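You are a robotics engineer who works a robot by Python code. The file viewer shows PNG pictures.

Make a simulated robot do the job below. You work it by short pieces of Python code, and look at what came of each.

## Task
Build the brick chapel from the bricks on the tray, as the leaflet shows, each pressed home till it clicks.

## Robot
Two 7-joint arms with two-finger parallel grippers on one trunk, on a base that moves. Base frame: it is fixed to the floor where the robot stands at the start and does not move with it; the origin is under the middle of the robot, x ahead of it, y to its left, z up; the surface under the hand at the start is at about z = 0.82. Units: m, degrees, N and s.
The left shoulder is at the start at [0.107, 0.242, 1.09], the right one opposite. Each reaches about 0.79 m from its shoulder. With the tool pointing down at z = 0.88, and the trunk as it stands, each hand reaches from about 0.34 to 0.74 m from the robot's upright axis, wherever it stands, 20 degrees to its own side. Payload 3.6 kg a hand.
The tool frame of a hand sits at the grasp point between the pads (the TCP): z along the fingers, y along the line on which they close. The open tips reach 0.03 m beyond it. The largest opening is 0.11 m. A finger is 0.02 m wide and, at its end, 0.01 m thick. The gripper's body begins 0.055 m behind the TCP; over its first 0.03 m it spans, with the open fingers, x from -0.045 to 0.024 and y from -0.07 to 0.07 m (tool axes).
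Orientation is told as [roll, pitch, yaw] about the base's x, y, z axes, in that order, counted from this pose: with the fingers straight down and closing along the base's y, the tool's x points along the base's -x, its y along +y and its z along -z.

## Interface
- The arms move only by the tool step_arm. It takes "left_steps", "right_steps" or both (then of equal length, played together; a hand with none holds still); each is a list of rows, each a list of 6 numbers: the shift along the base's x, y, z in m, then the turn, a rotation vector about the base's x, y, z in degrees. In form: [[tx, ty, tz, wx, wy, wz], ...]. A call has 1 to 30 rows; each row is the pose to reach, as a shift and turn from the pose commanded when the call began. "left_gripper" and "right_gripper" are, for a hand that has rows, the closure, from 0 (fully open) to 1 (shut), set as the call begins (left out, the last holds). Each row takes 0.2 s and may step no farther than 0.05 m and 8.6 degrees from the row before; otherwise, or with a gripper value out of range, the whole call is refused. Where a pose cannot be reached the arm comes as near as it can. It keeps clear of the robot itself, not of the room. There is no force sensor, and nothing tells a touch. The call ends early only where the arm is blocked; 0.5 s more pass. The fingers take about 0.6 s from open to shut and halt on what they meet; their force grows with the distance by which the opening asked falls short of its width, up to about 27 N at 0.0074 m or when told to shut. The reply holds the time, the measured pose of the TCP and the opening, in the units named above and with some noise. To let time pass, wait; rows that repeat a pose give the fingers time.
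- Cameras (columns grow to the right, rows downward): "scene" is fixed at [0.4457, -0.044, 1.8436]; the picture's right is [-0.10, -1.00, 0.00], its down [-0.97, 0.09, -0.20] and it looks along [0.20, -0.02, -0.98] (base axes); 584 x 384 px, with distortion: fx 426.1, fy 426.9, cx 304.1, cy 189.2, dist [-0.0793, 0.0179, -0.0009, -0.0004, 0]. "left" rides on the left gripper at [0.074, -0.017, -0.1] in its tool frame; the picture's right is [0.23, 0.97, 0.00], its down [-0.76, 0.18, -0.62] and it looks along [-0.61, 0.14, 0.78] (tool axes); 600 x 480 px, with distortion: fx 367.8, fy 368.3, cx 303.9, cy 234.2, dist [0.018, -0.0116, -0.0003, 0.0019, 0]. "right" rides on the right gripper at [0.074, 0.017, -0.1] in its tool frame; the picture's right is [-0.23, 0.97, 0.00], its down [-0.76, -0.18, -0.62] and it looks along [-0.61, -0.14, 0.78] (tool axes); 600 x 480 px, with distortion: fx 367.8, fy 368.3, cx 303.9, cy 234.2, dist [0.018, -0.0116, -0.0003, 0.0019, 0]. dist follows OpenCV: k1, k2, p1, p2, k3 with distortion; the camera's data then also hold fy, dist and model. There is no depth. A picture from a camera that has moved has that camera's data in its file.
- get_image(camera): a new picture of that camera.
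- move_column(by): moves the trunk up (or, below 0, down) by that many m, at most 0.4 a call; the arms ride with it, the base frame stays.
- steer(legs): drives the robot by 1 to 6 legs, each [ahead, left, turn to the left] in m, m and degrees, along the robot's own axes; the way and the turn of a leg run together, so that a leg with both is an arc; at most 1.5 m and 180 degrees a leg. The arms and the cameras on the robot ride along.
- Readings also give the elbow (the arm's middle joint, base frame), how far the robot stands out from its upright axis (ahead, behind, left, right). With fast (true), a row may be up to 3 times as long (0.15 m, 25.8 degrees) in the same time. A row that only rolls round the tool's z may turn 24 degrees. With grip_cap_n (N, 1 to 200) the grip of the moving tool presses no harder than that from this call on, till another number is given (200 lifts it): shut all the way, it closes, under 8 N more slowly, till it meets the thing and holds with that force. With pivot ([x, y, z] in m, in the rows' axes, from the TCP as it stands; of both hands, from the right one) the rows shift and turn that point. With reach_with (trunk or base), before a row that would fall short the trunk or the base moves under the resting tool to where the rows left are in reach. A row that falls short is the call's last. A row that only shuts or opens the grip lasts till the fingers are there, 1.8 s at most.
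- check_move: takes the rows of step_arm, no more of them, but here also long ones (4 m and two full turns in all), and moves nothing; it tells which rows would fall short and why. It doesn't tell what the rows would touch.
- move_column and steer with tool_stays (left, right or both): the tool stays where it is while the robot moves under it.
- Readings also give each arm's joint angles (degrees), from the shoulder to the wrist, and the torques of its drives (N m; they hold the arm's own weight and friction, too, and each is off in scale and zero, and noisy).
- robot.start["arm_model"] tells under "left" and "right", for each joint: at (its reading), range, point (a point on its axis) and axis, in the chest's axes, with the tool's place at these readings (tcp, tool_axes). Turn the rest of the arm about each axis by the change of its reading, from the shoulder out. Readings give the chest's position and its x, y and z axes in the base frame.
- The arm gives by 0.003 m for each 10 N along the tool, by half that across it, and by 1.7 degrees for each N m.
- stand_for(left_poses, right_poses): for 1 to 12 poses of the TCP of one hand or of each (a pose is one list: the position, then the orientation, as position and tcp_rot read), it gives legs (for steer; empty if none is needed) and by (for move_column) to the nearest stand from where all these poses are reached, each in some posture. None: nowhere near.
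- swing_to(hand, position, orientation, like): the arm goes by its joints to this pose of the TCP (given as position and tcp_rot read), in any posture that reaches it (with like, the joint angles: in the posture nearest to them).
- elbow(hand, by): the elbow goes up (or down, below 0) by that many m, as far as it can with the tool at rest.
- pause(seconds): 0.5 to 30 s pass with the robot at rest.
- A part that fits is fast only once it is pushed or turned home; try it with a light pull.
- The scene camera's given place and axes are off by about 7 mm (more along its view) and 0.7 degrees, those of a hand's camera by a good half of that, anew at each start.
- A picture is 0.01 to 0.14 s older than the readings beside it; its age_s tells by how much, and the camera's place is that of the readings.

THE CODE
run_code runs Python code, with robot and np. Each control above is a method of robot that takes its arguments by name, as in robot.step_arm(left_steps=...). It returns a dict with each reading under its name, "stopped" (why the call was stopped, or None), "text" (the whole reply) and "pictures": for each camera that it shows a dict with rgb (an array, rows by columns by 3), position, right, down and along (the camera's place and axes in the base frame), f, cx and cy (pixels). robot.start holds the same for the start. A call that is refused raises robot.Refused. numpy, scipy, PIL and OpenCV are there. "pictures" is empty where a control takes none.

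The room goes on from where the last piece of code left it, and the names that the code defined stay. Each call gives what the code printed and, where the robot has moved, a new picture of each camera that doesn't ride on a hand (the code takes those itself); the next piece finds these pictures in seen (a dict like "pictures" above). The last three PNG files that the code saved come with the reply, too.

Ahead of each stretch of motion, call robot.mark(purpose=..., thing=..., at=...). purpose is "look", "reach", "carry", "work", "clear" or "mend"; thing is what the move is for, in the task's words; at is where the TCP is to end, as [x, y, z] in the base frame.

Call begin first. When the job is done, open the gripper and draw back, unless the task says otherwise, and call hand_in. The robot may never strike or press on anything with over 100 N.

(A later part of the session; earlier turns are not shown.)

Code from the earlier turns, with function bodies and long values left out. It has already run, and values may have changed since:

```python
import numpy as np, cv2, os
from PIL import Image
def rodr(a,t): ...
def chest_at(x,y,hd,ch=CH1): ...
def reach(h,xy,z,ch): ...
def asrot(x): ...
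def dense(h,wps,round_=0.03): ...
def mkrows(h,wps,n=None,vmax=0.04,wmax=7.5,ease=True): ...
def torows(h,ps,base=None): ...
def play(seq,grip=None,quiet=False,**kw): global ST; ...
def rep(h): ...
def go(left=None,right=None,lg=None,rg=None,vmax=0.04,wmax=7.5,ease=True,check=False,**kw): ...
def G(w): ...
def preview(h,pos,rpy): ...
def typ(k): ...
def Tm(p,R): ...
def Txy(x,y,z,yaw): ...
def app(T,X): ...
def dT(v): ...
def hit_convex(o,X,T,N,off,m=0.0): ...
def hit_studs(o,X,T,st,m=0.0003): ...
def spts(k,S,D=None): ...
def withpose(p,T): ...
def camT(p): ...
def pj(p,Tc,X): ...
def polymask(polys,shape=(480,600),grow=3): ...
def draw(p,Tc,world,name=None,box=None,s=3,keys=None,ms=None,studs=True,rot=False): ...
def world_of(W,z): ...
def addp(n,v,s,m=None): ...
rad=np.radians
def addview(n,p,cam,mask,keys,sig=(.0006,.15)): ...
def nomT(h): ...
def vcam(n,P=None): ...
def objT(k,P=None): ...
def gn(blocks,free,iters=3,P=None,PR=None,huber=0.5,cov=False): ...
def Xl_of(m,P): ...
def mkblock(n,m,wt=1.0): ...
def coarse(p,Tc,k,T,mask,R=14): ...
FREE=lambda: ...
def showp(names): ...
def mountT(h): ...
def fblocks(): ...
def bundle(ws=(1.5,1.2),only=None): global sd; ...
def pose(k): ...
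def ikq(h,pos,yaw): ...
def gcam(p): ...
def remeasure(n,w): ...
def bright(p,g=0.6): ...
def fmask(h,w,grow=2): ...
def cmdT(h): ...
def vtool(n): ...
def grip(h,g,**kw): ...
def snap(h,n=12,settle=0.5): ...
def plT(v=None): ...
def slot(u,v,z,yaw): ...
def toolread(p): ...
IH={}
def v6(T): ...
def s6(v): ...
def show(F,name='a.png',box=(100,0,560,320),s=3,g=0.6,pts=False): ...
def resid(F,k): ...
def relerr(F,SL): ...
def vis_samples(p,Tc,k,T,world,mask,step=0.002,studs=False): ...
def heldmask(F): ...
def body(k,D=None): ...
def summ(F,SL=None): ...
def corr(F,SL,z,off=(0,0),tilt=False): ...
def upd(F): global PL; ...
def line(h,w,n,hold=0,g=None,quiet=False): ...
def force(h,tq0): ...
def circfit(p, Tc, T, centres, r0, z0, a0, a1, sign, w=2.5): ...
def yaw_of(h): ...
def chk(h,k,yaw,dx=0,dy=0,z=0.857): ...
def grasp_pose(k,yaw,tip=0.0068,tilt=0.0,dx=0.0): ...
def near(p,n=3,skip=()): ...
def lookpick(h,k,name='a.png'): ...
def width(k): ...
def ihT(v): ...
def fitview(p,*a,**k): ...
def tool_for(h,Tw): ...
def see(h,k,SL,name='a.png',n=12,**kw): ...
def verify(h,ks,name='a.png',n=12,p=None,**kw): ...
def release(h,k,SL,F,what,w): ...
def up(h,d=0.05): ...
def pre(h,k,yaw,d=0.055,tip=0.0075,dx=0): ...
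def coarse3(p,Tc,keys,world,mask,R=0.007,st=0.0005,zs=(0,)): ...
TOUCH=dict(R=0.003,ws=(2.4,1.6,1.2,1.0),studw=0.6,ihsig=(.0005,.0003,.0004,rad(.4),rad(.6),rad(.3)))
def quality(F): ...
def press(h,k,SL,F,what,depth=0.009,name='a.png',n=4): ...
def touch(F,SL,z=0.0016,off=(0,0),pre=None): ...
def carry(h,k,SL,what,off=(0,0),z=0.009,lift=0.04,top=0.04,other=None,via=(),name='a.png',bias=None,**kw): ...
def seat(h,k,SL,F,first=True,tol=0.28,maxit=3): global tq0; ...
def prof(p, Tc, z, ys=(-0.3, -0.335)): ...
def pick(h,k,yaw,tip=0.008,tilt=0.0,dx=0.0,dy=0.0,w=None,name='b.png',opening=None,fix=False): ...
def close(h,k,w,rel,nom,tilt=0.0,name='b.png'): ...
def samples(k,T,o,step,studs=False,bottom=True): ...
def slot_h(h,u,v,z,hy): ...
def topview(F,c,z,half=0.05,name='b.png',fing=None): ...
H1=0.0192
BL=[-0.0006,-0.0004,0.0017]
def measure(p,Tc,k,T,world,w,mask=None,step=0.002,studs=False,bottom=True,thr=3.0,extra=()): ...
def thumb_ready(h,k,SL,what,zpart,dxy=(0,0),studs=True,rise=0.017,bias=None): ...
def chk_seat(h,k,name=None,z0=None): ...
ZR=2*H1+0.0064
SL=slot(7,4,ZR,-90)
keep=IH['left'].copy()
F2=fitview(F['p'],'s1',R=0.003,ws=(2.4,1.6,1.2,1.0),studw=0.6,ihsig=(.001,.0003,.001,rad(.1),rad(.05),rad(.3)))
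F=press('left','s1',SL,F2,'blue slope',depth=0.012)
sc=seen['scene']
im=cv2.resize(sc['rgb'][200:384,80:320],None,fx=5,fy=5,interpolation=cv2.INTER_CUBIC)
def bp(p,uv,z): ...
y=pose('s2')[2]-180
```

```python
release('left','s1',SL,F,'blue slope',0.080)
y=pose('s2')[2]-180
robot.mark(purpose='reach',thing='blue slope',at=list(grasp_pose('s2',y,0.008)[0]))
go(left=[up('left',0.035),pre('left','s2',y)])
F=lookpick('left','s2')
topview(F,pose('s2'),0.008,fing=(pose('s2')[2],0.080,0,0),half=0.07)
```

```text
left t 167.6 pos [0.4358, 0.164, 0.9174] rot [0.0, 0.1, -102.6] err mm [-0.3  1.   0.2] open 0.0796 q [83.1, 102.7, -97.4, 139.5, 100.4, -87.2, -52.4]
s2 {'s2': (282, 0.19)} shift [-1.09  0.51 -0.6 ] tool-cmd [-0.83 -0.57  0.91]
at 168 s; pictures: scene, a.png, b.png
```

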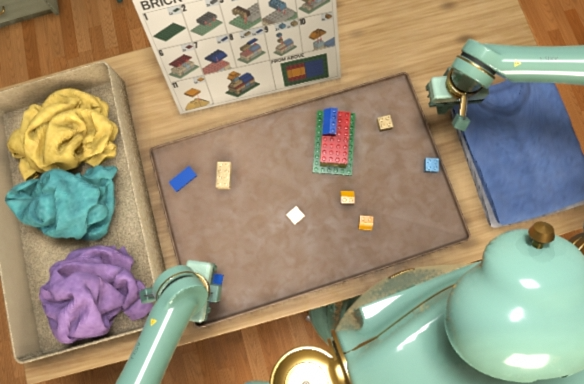

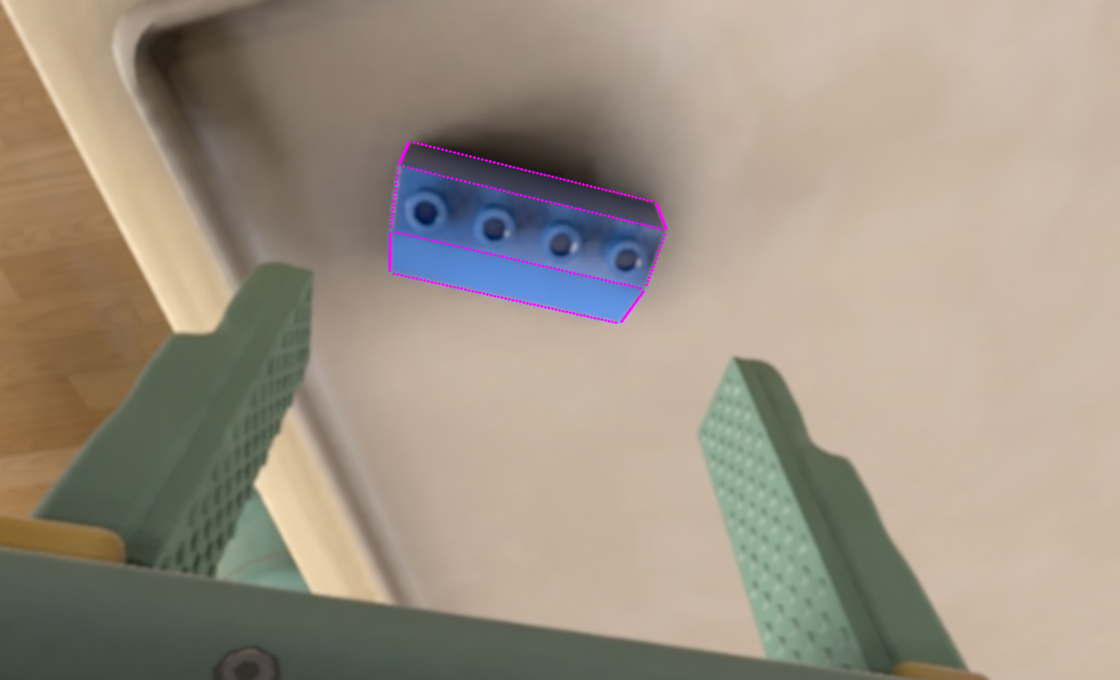

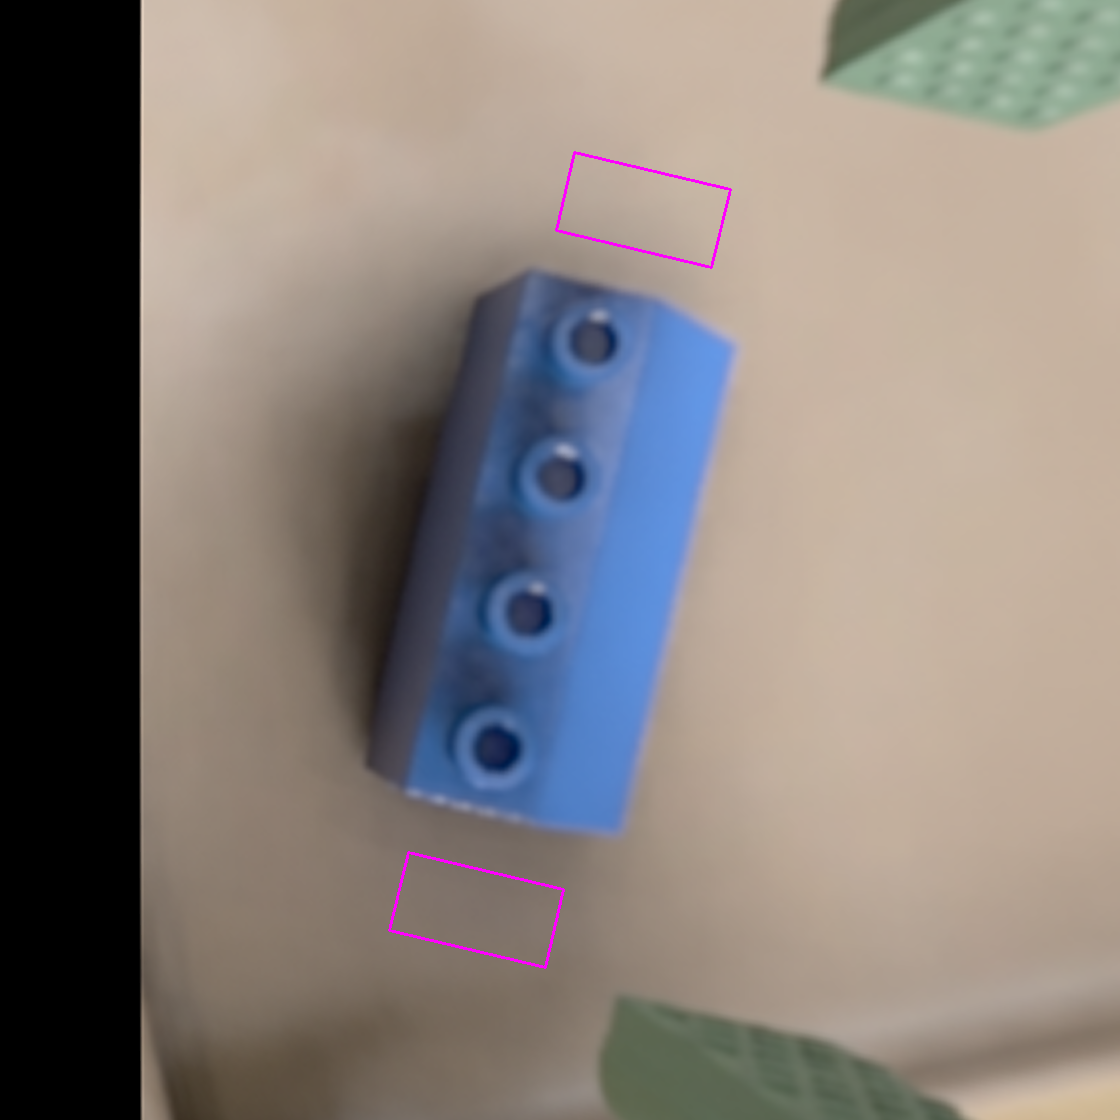

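```python
y=pose('s2')[2]-180
F=pick('left','s2',y,tip=0.008,dx=-0.002)
SL=slot(7,2,ZR,90)
print(tool_for('left',plT()@SL)[1].as_euler('xyz',degrees=True))
assert abs(tool_for('left',plT()@SL)[1].as_euler('xyz',degrees=True)[2]+100)<3
F=carry('left','s2',SL,'blue slope',off=(0,-0.004),bias=[-0.0013,-0.0002,0.002],lift=0.065,top=0.045)
```

```text
before closing {'s2': (271, 0.27)} in hand [  1.74   0.62 -38.44  -0.28  -0.18 179.99] nominal [  2.    0.  -37.7   0.    0.  180. ]
left t 169.3 pos [0.4348, 0.1665, 0.8626] rot [-0.2, 0.0, -103.6] err mm [-1.5  0.5  0.8] open 0.0625 q [77.9, 97.7, -104.2, 134.3, 87.9, -76.0, -54.7]
held {'s2': (219, 0.32)} [  1.82   0.09 -37.97   0.04   0.38   0.01] over tray 0.20
[  0.       0.     -99.7196]
left t 172.9 pos [0.7845, -0.1739, 0.9221] rot [-0.3, -0.1, -99.8] err mm [-0.9  0.1  0.9] open 0.0625 q [89.8, 5.6, -92.5, 72.1, 114.9, -101.7, -15.4]
{'plate': (45, 0.15), 'g9': (22, 0.15), 'g1': (51, 0.12), 'b1': (34, 0.3), 't3': (51, 0.11), 'r2': (70, 0.29), 'r1': (340, 0.2), 's1': (243, 0.28), 's2': (172, 0.23)} 
 v [ 0.11 -0.   -0.83 -0.09 -0.13 -0.  ] pl [-0.08 -0.45 -0.2 ] ih [  1.81   0.1  -37.89  -0.06   1.31   0.14] tool-cmd [-1.27 -0.65  2.08]
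 rel [-4.08 -0.17  9.18  0.07 -0.98  0.19]
at 173 s; pictures: scene, b.png, a.png
```

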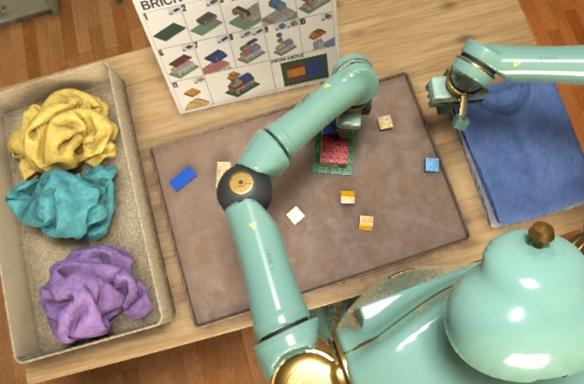

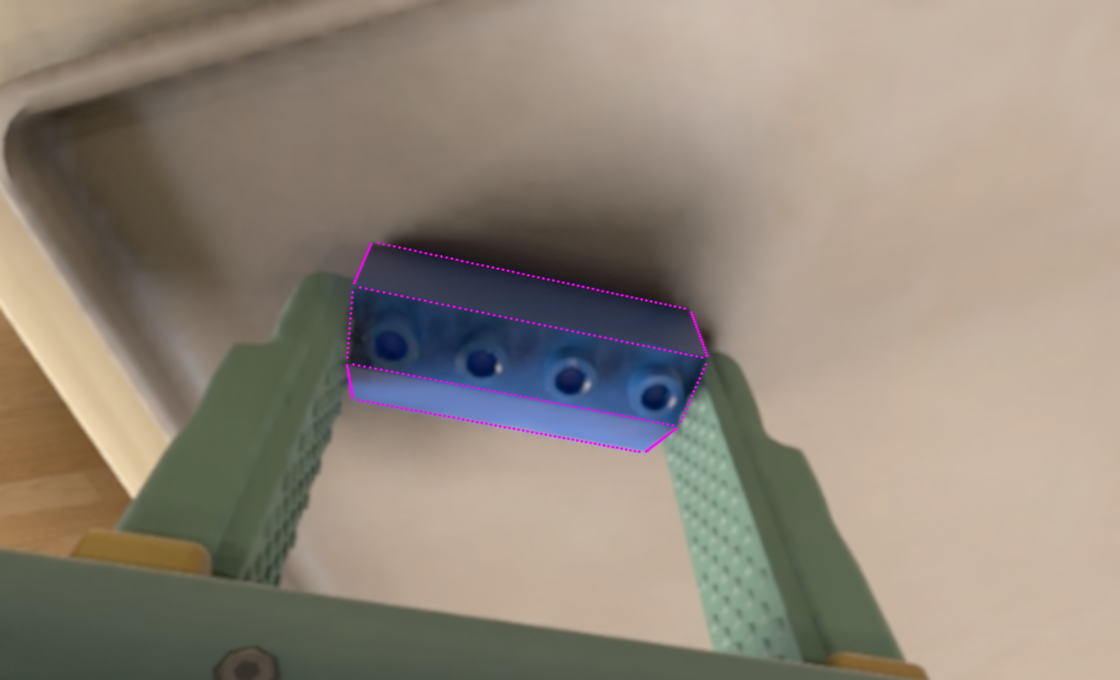

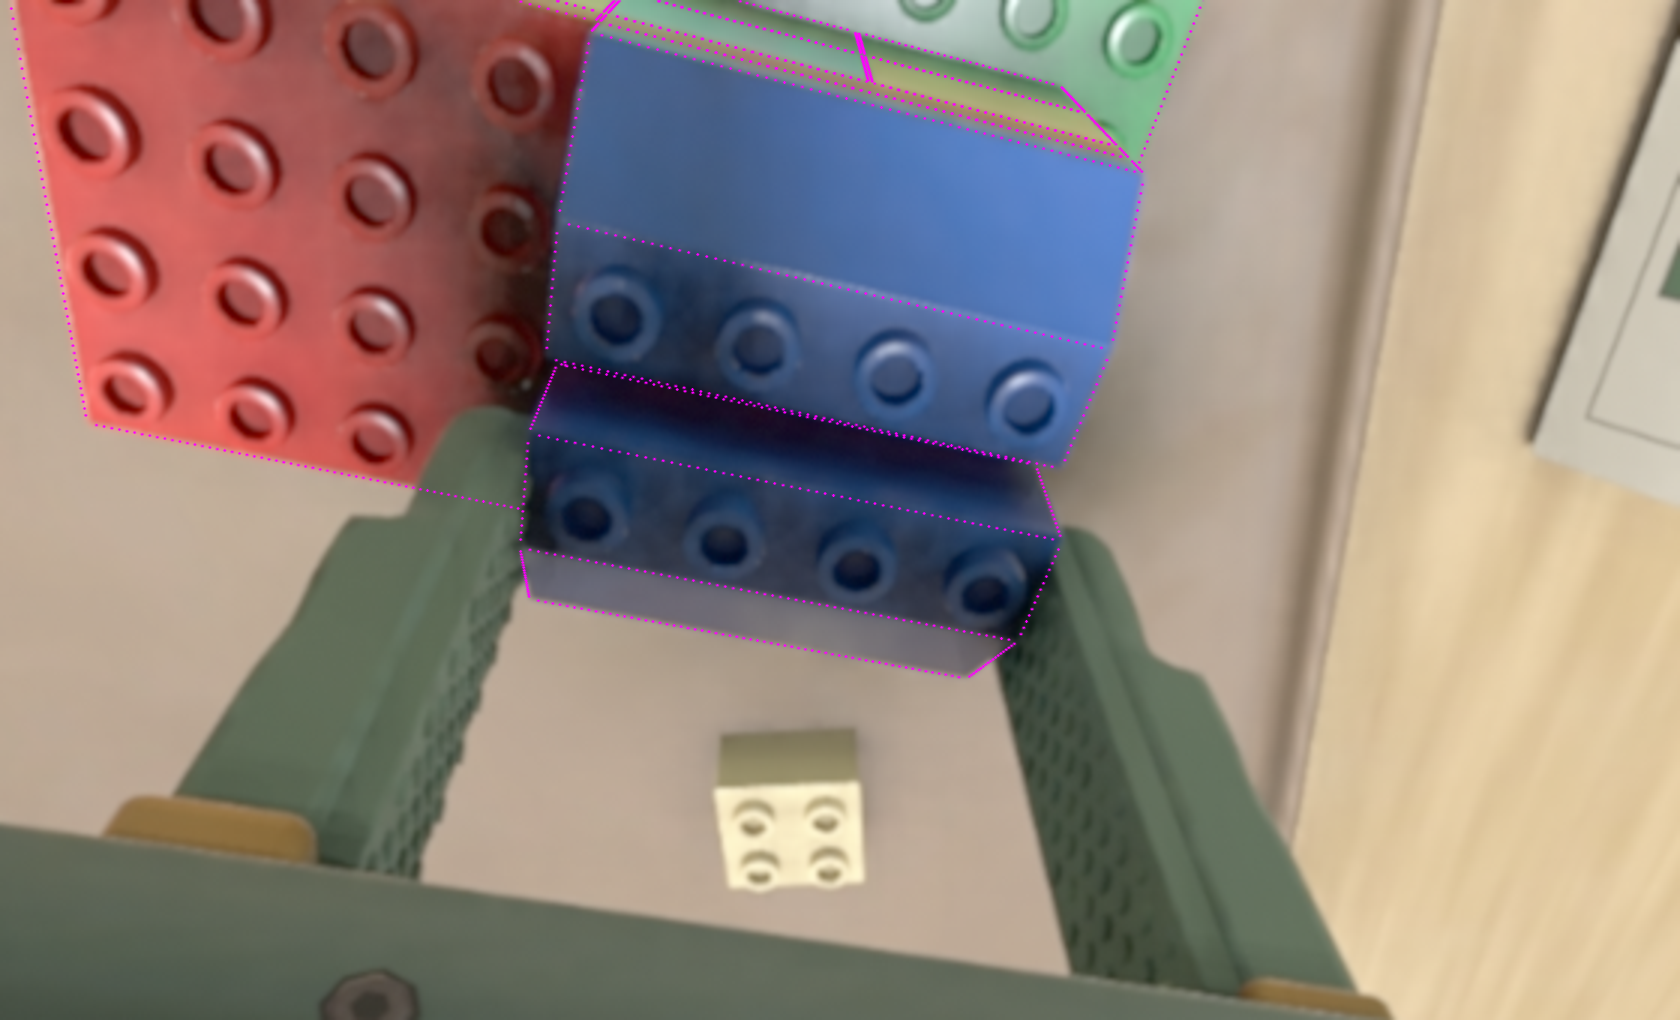

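```python
TOUCH0=dict(TOUCH)
TOUCH['ihsig']=(.0005,.0003,.0004,rad(.2),rad(.1),rad(.3))
IH['left']=np.r_[0.00182,0.0001,-0.03797,0,0,0]
F=fitview(F['p'],'s2',**TOUCH); summ(F,SL); resid(F,'s2'); resid(F,'s1')
F=seat('left','s2',SL,F)
show(F,'a.png',box=(40,0,600,340),s=2)
```

```text
{'plate': (45, 0.15), 'g9': (22, 0.15), 'g1': (51, 0.12), 'b1': (34, 0.3), 't3': (51, 0.11), 'r2': (70, 0.29), 'r1': (340, 0.2), 's1': (243, 0.28), 's2': (195, 0.3)} 
 v [ 0.02 -0.   -0.83 -0.09 -0.13  0.  ] pl [-0.01 -0.09 -0.01] ih [  1.93   0.14 -38.12  -0.07   0.06   0.13] tool-cmd [-1.29 -0.74  2.08]
 rel [-4.2  -0.21  8.94  0.09  0.26  0.18]
s2 
   [ 16 -32  10] n8 +0.03[-0.9  0.4]
   [16  0 19] n26 -0.82[ 0.2 -1. ]
   [ -8 -32  13] n4 +0.12[-0.6 -0.8]
   [ 0  0 19] n33 -1.24[ 0.2 -1. ]
   [-16   0   7] n41 +0.14[ 0.2 -1. ]
   [16 32 10] n8 +0.55[-0.9 -0.4]
   [-8 32 13] n3 -0.17[-1.   0.2]
   stud1 n14 du,dv=[ 0.12 -0.29]
   stud2 n58 du,dv=[0.13 0.04]
s1 
   [-16   0   0] n26 +0.39[-0.3  1. ]
   [  8 -32  19] n9 -0.24[1.  0.1]
   [16  0 19] n3 -0.38[-0.2  1. ]
   [ -8 -32  13] n13 -0.09[1.  0.2]
   [ 0  0 19] n41 +0.45[-0.2  1. ]
   [-16 -32   4] n2 +0.24[0.7 0.7]
   [-16   0   7] n41 -0.25[-0.2  1. ]
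   [ 8 32 19] n9 -0.22[0.9 0.4]
   [-8 32 13] n13 +0.07[1.  0.2]
   [-16  32   4] n2 -1.07[ 0.7 -0.7]
   stud1 n20 du,dv=[ 0.01 -0.06]
   stud2 n64 du,dv=[ 0.02 -0.17]
{'plate': (80, 0.22), 'g9': (43, 0.24), 'g1': (50, 0.17), 'b1': (40, 0.22), 't2': (21, 0.17), 't3': (49, 0.08), 'r2': (82, 0.11), 'r1': (363, 0.18), 's1': (269, 0.22), 's2': (182, 0.17)} 
 v [-0.09 -0.18  0.2  -0.05 -0.14 -0.01] pl [ 0.79  0.22 -0.08] ih [  1.87   0.18 -38.11  -0.11   0.08   0.17] tool-cmd [-0.62 -0.79  3.61]
 rel [-0.16 -0.1   3.13 -0.02  0.22  0.12]
at 174 s; pictures: scene, a.png
```

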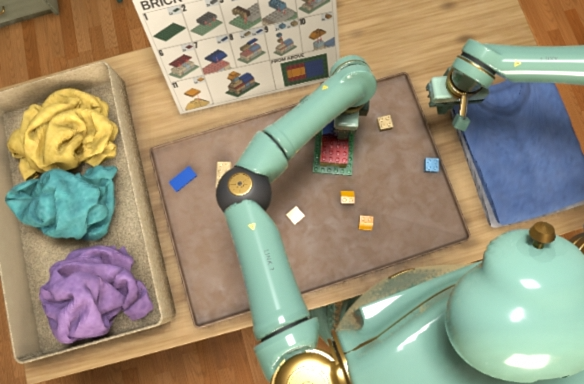

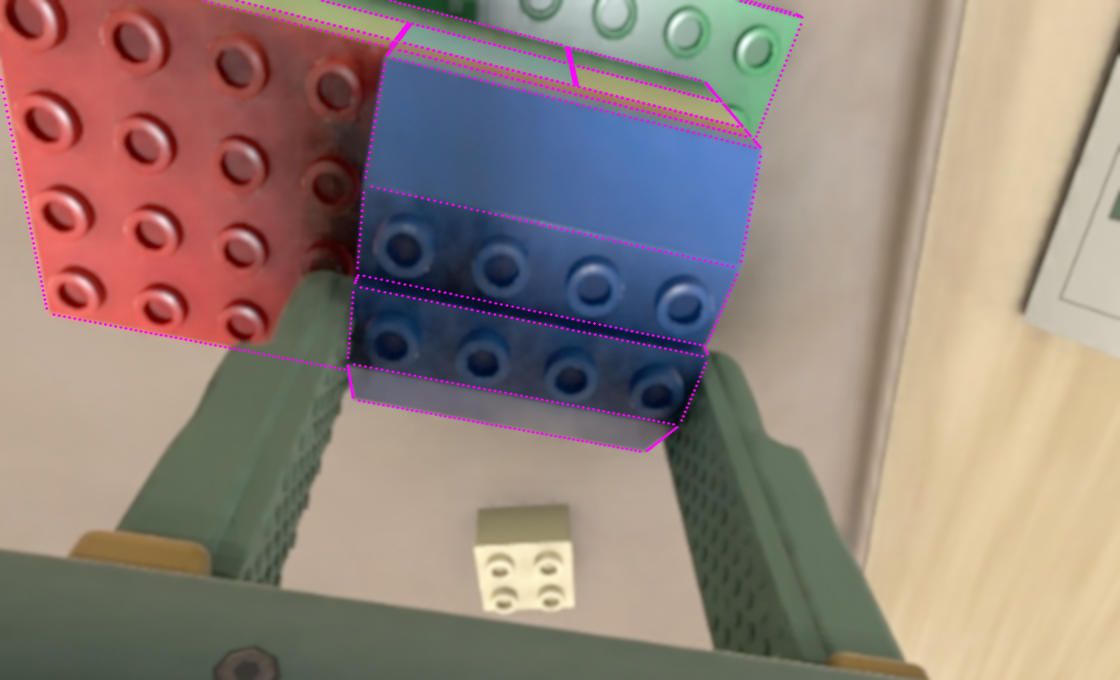

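```python
F=press('left','s2',SL,F,'blue slope',depth=0.012)
```

```text
{'plate': (87, 0.3), 'g9': (42, 0.24), 'g1': (51, 0.16), 'b1': (40, 0.22), 't2': (24, 0.16), 't3': (50, 0.11), 'r2': (84, 0.1), 'r1': (362, 0.19), 's1': (262, 0.19), 's2': (138, 0.16)} 
 v [-0.05  0.16 -0.35 -0.23 -0.14  0.  ] pl [-0.6   0.32  0.11] ih [  1.93   0.15 -38.06  -0.1    1.39   0.15] tool-cmd [-1.35 -0.47 12.88]
 rel [-0.25 -0.09 -0.07 -0.3  -1.18  0.11]
force [  4.6  -1.2 -24.9] open 0.0625
at 175 s; pictures: scene, a.png
```

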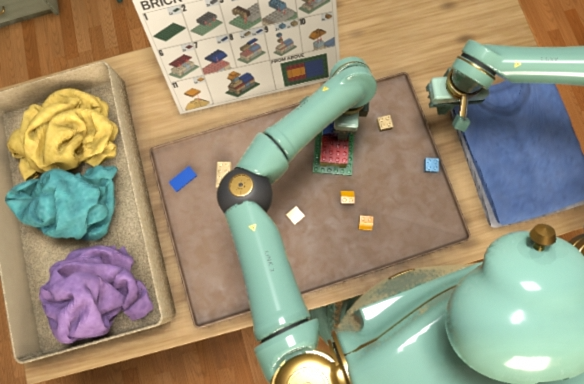

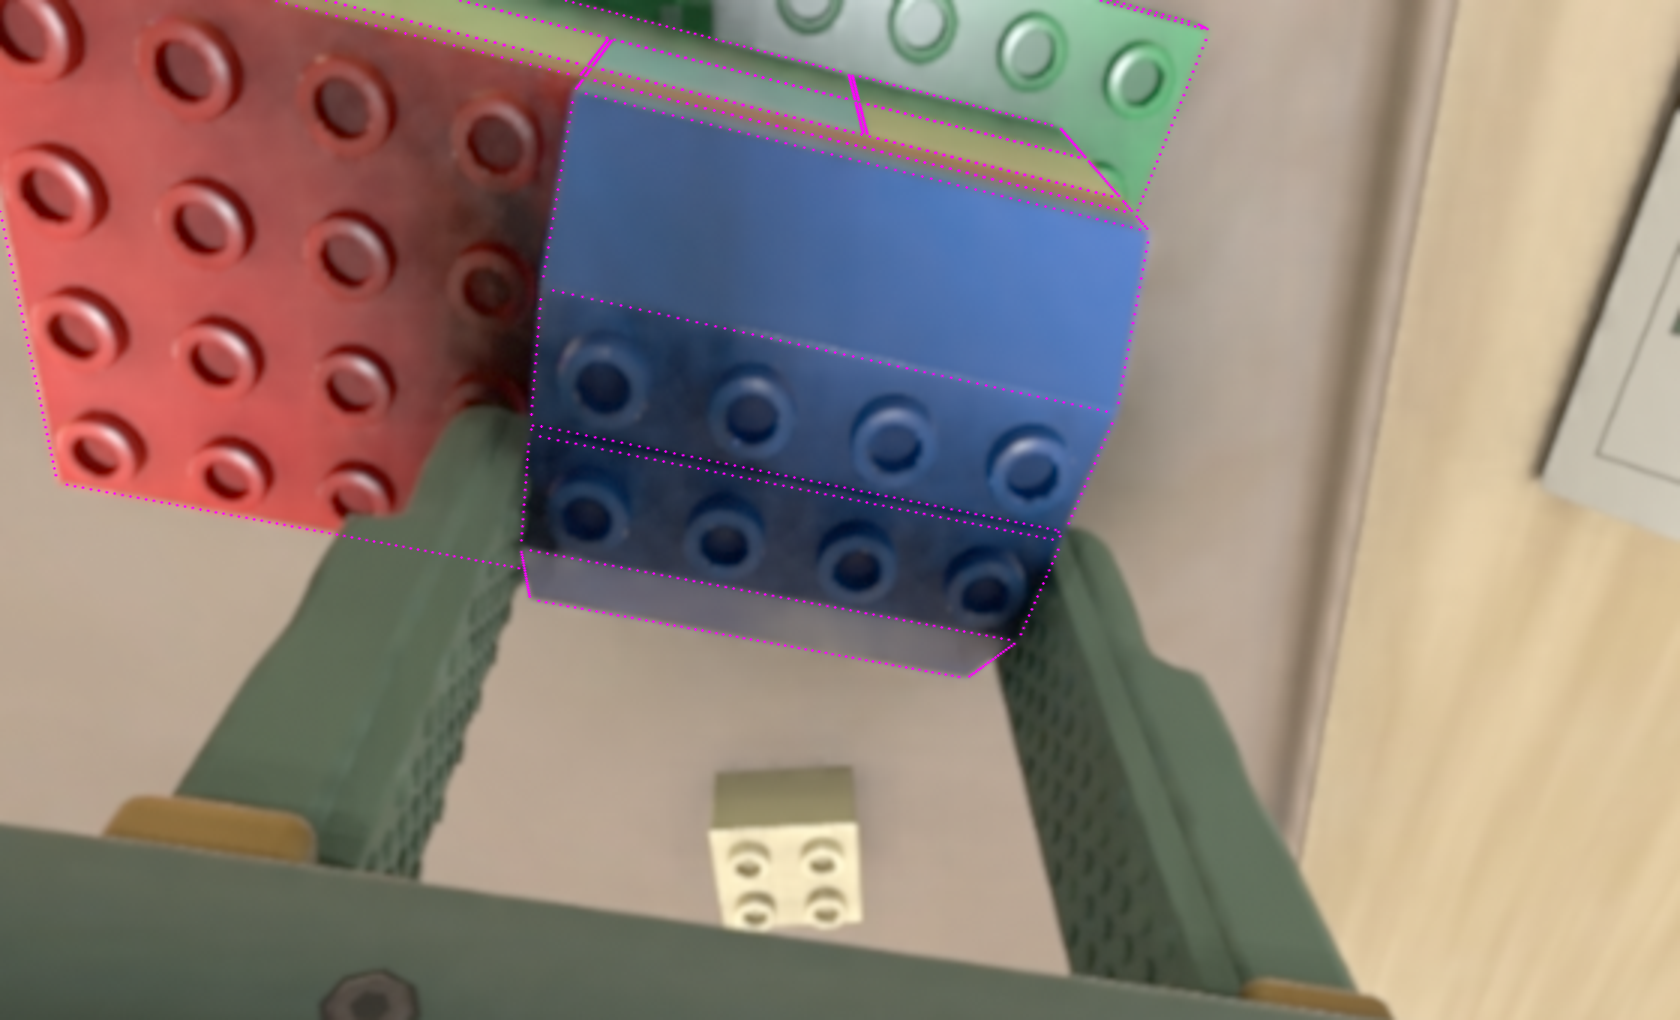

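```python
TOUCH.update(TOUCH0)
release('left','s2',SL,F,'blue slope',0.078)
y=pose('t1')[2]-90
robot.mark(purpose='reach',thing='tan 2x4 brick',at=list(grasp_pose('t1',y,0.008)[0]))
go(left=[up('left',0.04),pre('left','t1',y)])
F=lookpick('left','t1'); print(typ('t1'),pose('t1'),typ('tile'),pose('tile'))
```

```text
left t 179.5 pos [0.6964, 0.1244, 0.9182] rot [0.0, -0.1, -6.5] err mm [-1.7  0.   1. ] open 0.0777 q [96.7, 52.5, -103.2, 95.5, 114.5, -90.4, 49.5]
t1 {'t1': (315, 0.23), 'tile': (192, 0.22)} shift [ 0.27 -0.06  0.05] tool-cmd [-0.78 -0.81  1.79]
(2, 4, 'H', 'b') [ 0.6983  0.1243 83.4075] (2, 4, 'h', 't') [ 0.7009  0.2258 34.7043]
at 179 s; pictures: scene, a.png
```

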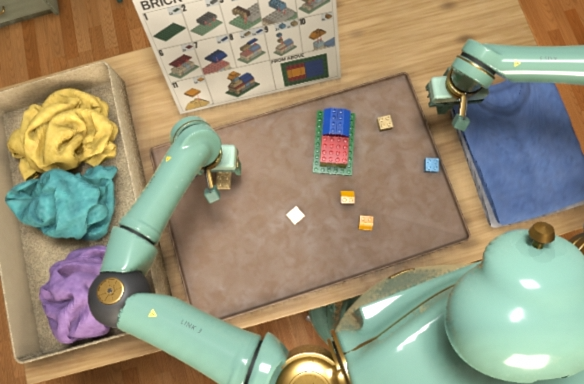

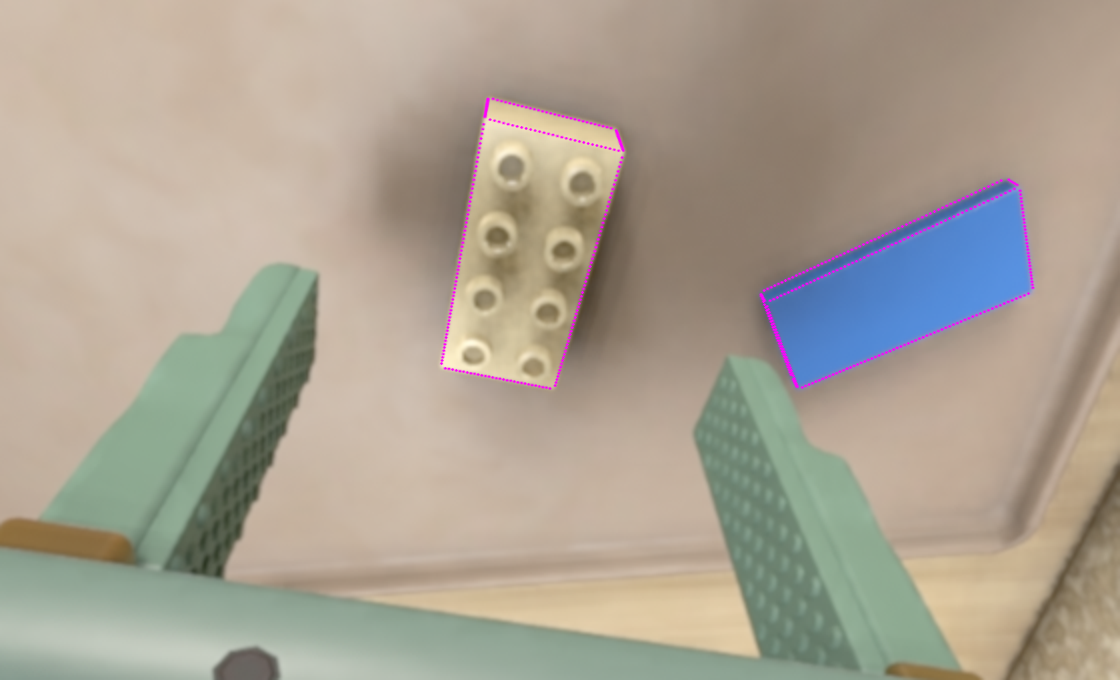

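```python
y=pose('t1')[2]-90
F=pick('left','t1',y,tip=0.008,w=0.0315,opening=0.05)
SL=slot_h('left',3,3,ZR,0)
F=carry('left','t1',SL,'tan 2x4 brick',off=(-0.004,0),bias=BL,lift=0.06,top=0.04)
```

```text
before closing {'t1': (299, 0.17), 'tile': (152, 0.5)} in hand [  0.74  -0.14 -37.65   0.08  -0.02  90.02] nominal [ -0.    0.  -37.7   0.    0.   90. ]
left t 181.2 pos [0.6981, 0.1261, 0.8622] rot [0.0, 0.0, -6.5] err mm [-1.   1.   1.3] open 0.0305 q [89.5, 50.2, -103.2, 91.0, 107.9, -83.5, 45.9]
held {'tile': (147, 0.48), 't1': (250, 0.24)} [  0.21   0.12 -37.29   0.01   0.27   0.06] over tray 0.48
left t 183.9 pos [0.7201, -0.1449, 0.92] rot [-0.4, 0.0, -10.0] err mm [-0.6 -0.6 -0.8] open 0.0305 q [98.8, 16.6, -105.1, 95.1, 115.5, -89.0, 80.7]
{'plate': (404, 0.28), 'arch': (76, 0.29), 't4': (79, 0.28), 'r1': (96, 0.21), 's1': (78, 0.25), 's2': (59, 0.24), 't1': (268, 0.2)} 
 v [-0.14  0.03 -0.77 -0.06 -0.01 -0.  ] pl [-0.58 -0.04 -0.09] ih [  0.07   0.09 -37.03  -0.02   0.23   0.06] tool-cmd [-2.13 -0.46  0.33]
 rel [-0.43  4.94  7.9   0.03  0.27  0.03]
at 184 s; pictures: scene, b.png, a.png
```

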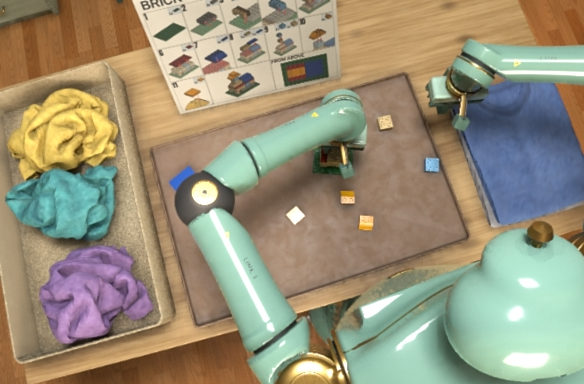

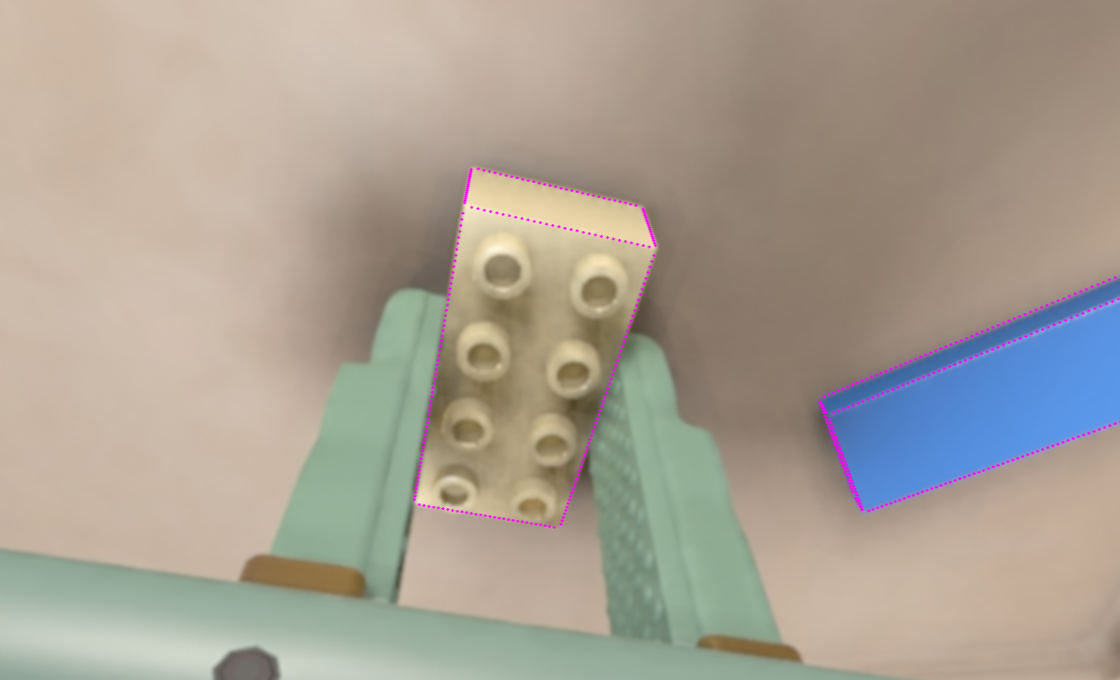

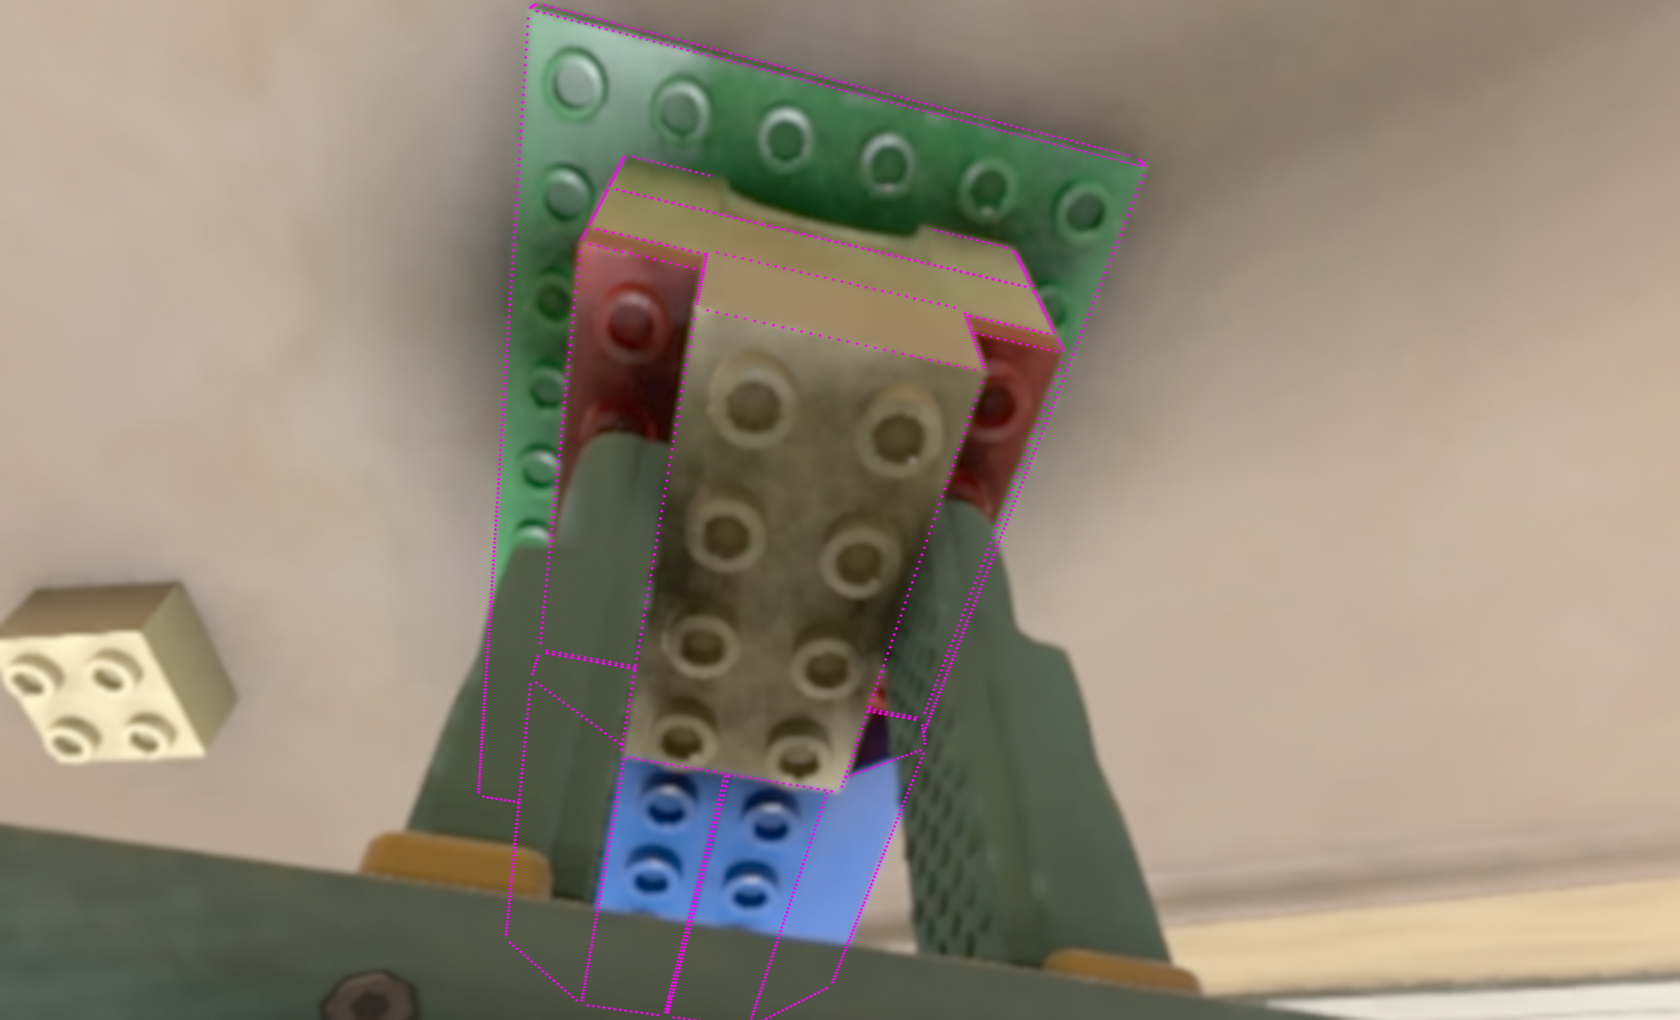

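```python
F=seat('left','t1',SL,F)
show(F,'a.png',box=(40,0,600,340),s=2)
```

```text
{'plate': (379, 0.32), 'arch': (73, 0.37), 't4': (98, 0.2), 'r1': (161, 0.17), 's1': (75, 0.28), 's2': (40, 0.28), 't1': (268, 0.19)} 
 v [ 0.27 -0.24 -0.76 -0.14  0.07  0.01] pl [1.24 0.73 0.11] ih [  0.13   0.1  -37.06  -0.01   0.18   0.06] tool-cmd [-0.84  0.1   2.44]
 rel [-0.03 -0.03  3.67  0.12  0.19  0.06]
at 185 s; pictures: scene, a.png
```

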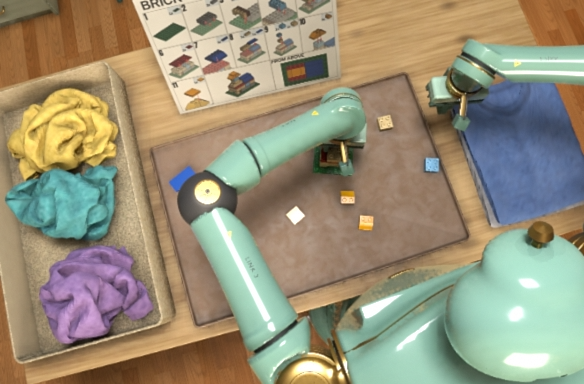

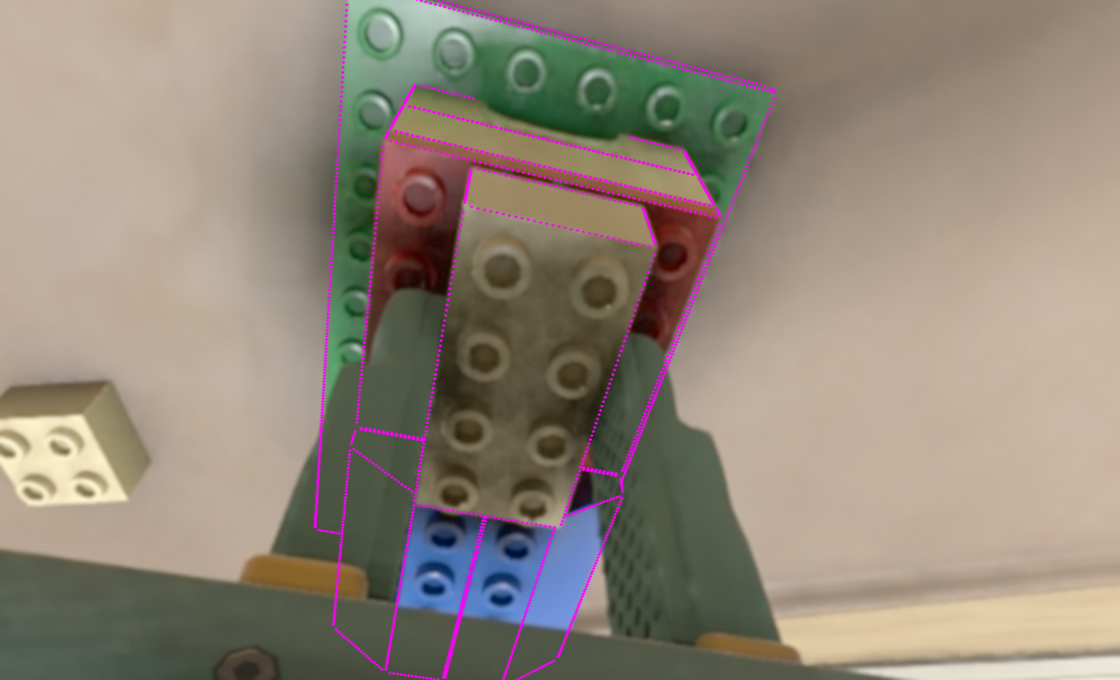

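```python
F=press('left','t1',SL,F,'tan 2x4 brick',depth=0.012)
```

```text
{'plate': (371, 0.3), 'arch': (77, 0.32), 't4': (100, 0.2), 'r1': (160, 0.2), 's1': (70, 0.29), 's2': (34, 0.38), 't1': (255, 0.16)} 
 v [-0.1  -0.21 -0.72 -0.11 -0.17  0.01] pl [-0.22  0.89  0.02] ih [  0.11   0.1  -36.91  -0.01   0.32   0.03] tool-cmd [-1.29  0.95 12.94]
 rel [-0.04 -0.09  0.09 -0.18  0.08  0.02]
force [  2.3  -2.8 -25.5] open 0.0305
at 186 s; pictures: scene, a.png
```

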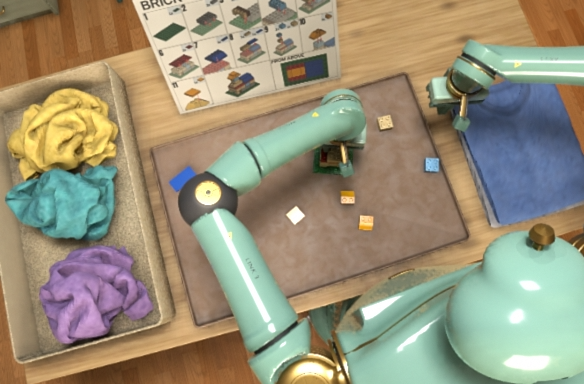

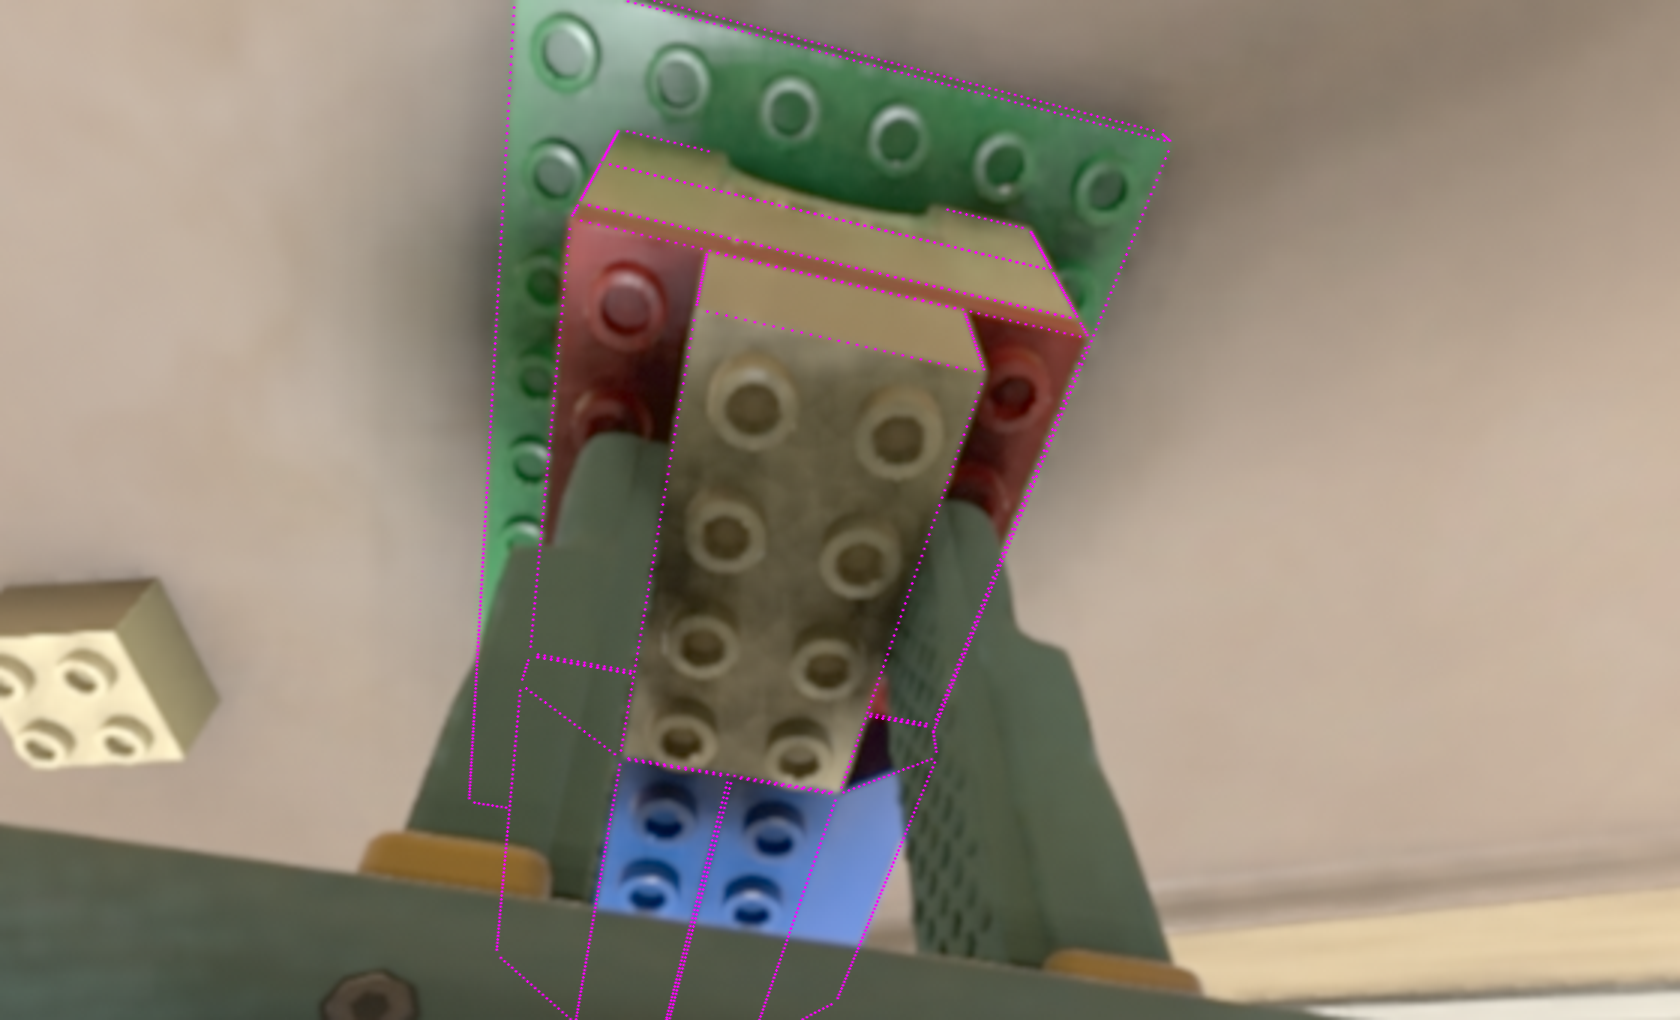

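```python
release('left','t1',SL,F,'tan 2x4 brick',0.05)
y=pose('tile')[2]-90
robot.mark(purpose='reach',thing='blue tile',at=list(grasp_pose('tile',y,0.002)[0]))
go(left=[up('left',0.035),pre('left','tile',y,d=0.05)])
F=lookpick('left','tile'); resid(F,'tile')
```

```text
left t 190.1 pos [0.6991, 0.2258, 0.9139] rot [-0.5, -0.1, -55.4] err mm [-1.8  0.   1.7] open 0.0507 q [90.1, 56.9, -93.6, 80.2, 116.3, -94.8, -17.3]
tile {'tile': (137, 0.15)} shift [-0.16  0.4   0.28] tool-cmd [-1.76 -0.47  1.86]
tile 
   [  0 -32   6] n20 -0.01[ 0.2 -1. ]
   [16  0  6] n41 -0.17[1.  0.3]
   [-16   0   6] n41 +0.26[1.  0.2]
   [ 0 32  0] n11 +0.02[-0.2  1. ]
   [16 32  3] n1 +0.19[-0.9  0.3]
   [ 0 32  6] n20 +0.02[ 0.2 -1. ]
   [-16  32   3] n3 -0.24[1.  0.2]
at 190 s; pictures: scene, a.png
```

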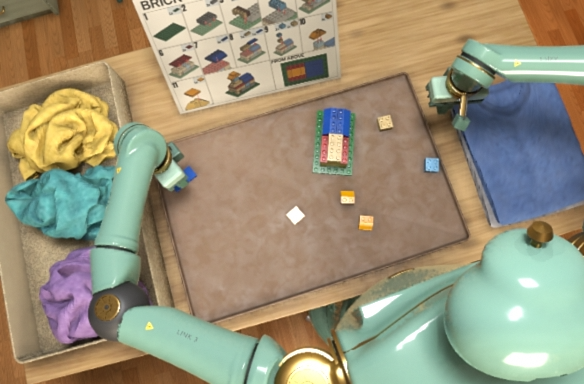

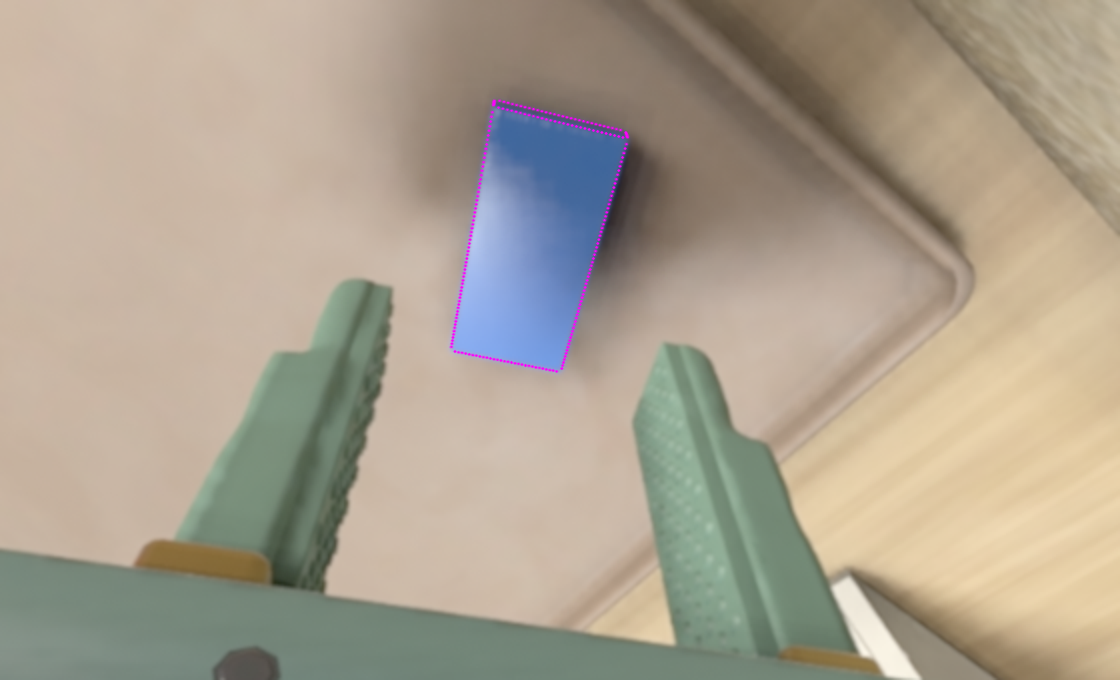

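```python
y=pose('tile')[2]-90
F=pick('left','tile',y,tip=0.002,w=0.0315)
resid(F,'tile')
ih_tile=IH['left'].copy()
SL=slot_h('left',7,3,ZR+H1,0)
pos,Rr=tool_for('left',plT()@SL)
go(left=[up('left',0.07),(pos+[0,0,0.03],Rr),(pos-[0,0,0.012],Rr)],check=True)
```

```text
before closing {'tile': (148, 0.08)} in hand [  0.34  -0.29 -31.53   0.05  -0.18  90.06] nominal [  0.    0.  -31.7   0.    0.   90. ]
left t 191.8 pos [0.7013, 0.2254, 0.8558] rot [-0.5, 0.0, -55.1] err mm [-1.2 -1.2  1. ] open 0.031 q [83.2, 53.9, -93.2, 75.1, 110.8, -86.9, -21.6]
held {'tile': (100, 0.21)} [ -0.18   0.05 -30.51  -0.11  -0.07   0.14] over tray -0.75
tile 
   [  0 -32   6] n20 -0.05[ 0.2 -1. ]
   [16  0  6] n23 +0.07[0.9 0.3]
   [-16   0   6] n11 -0.33[1.  0.2]
   [ 0 32  0] n20 +0.00[-0.2  1. ]
   [16 32  3] n3 -0.23[-0.9  0.3]
   [ 0 32  6] n20 +0.12[ 0.2 -1. ]
   [-16  32   3] n3 -0.26[1.  0.2]
14 rows: every row is in reach
at 192 s; pictures: scene, b.png
```

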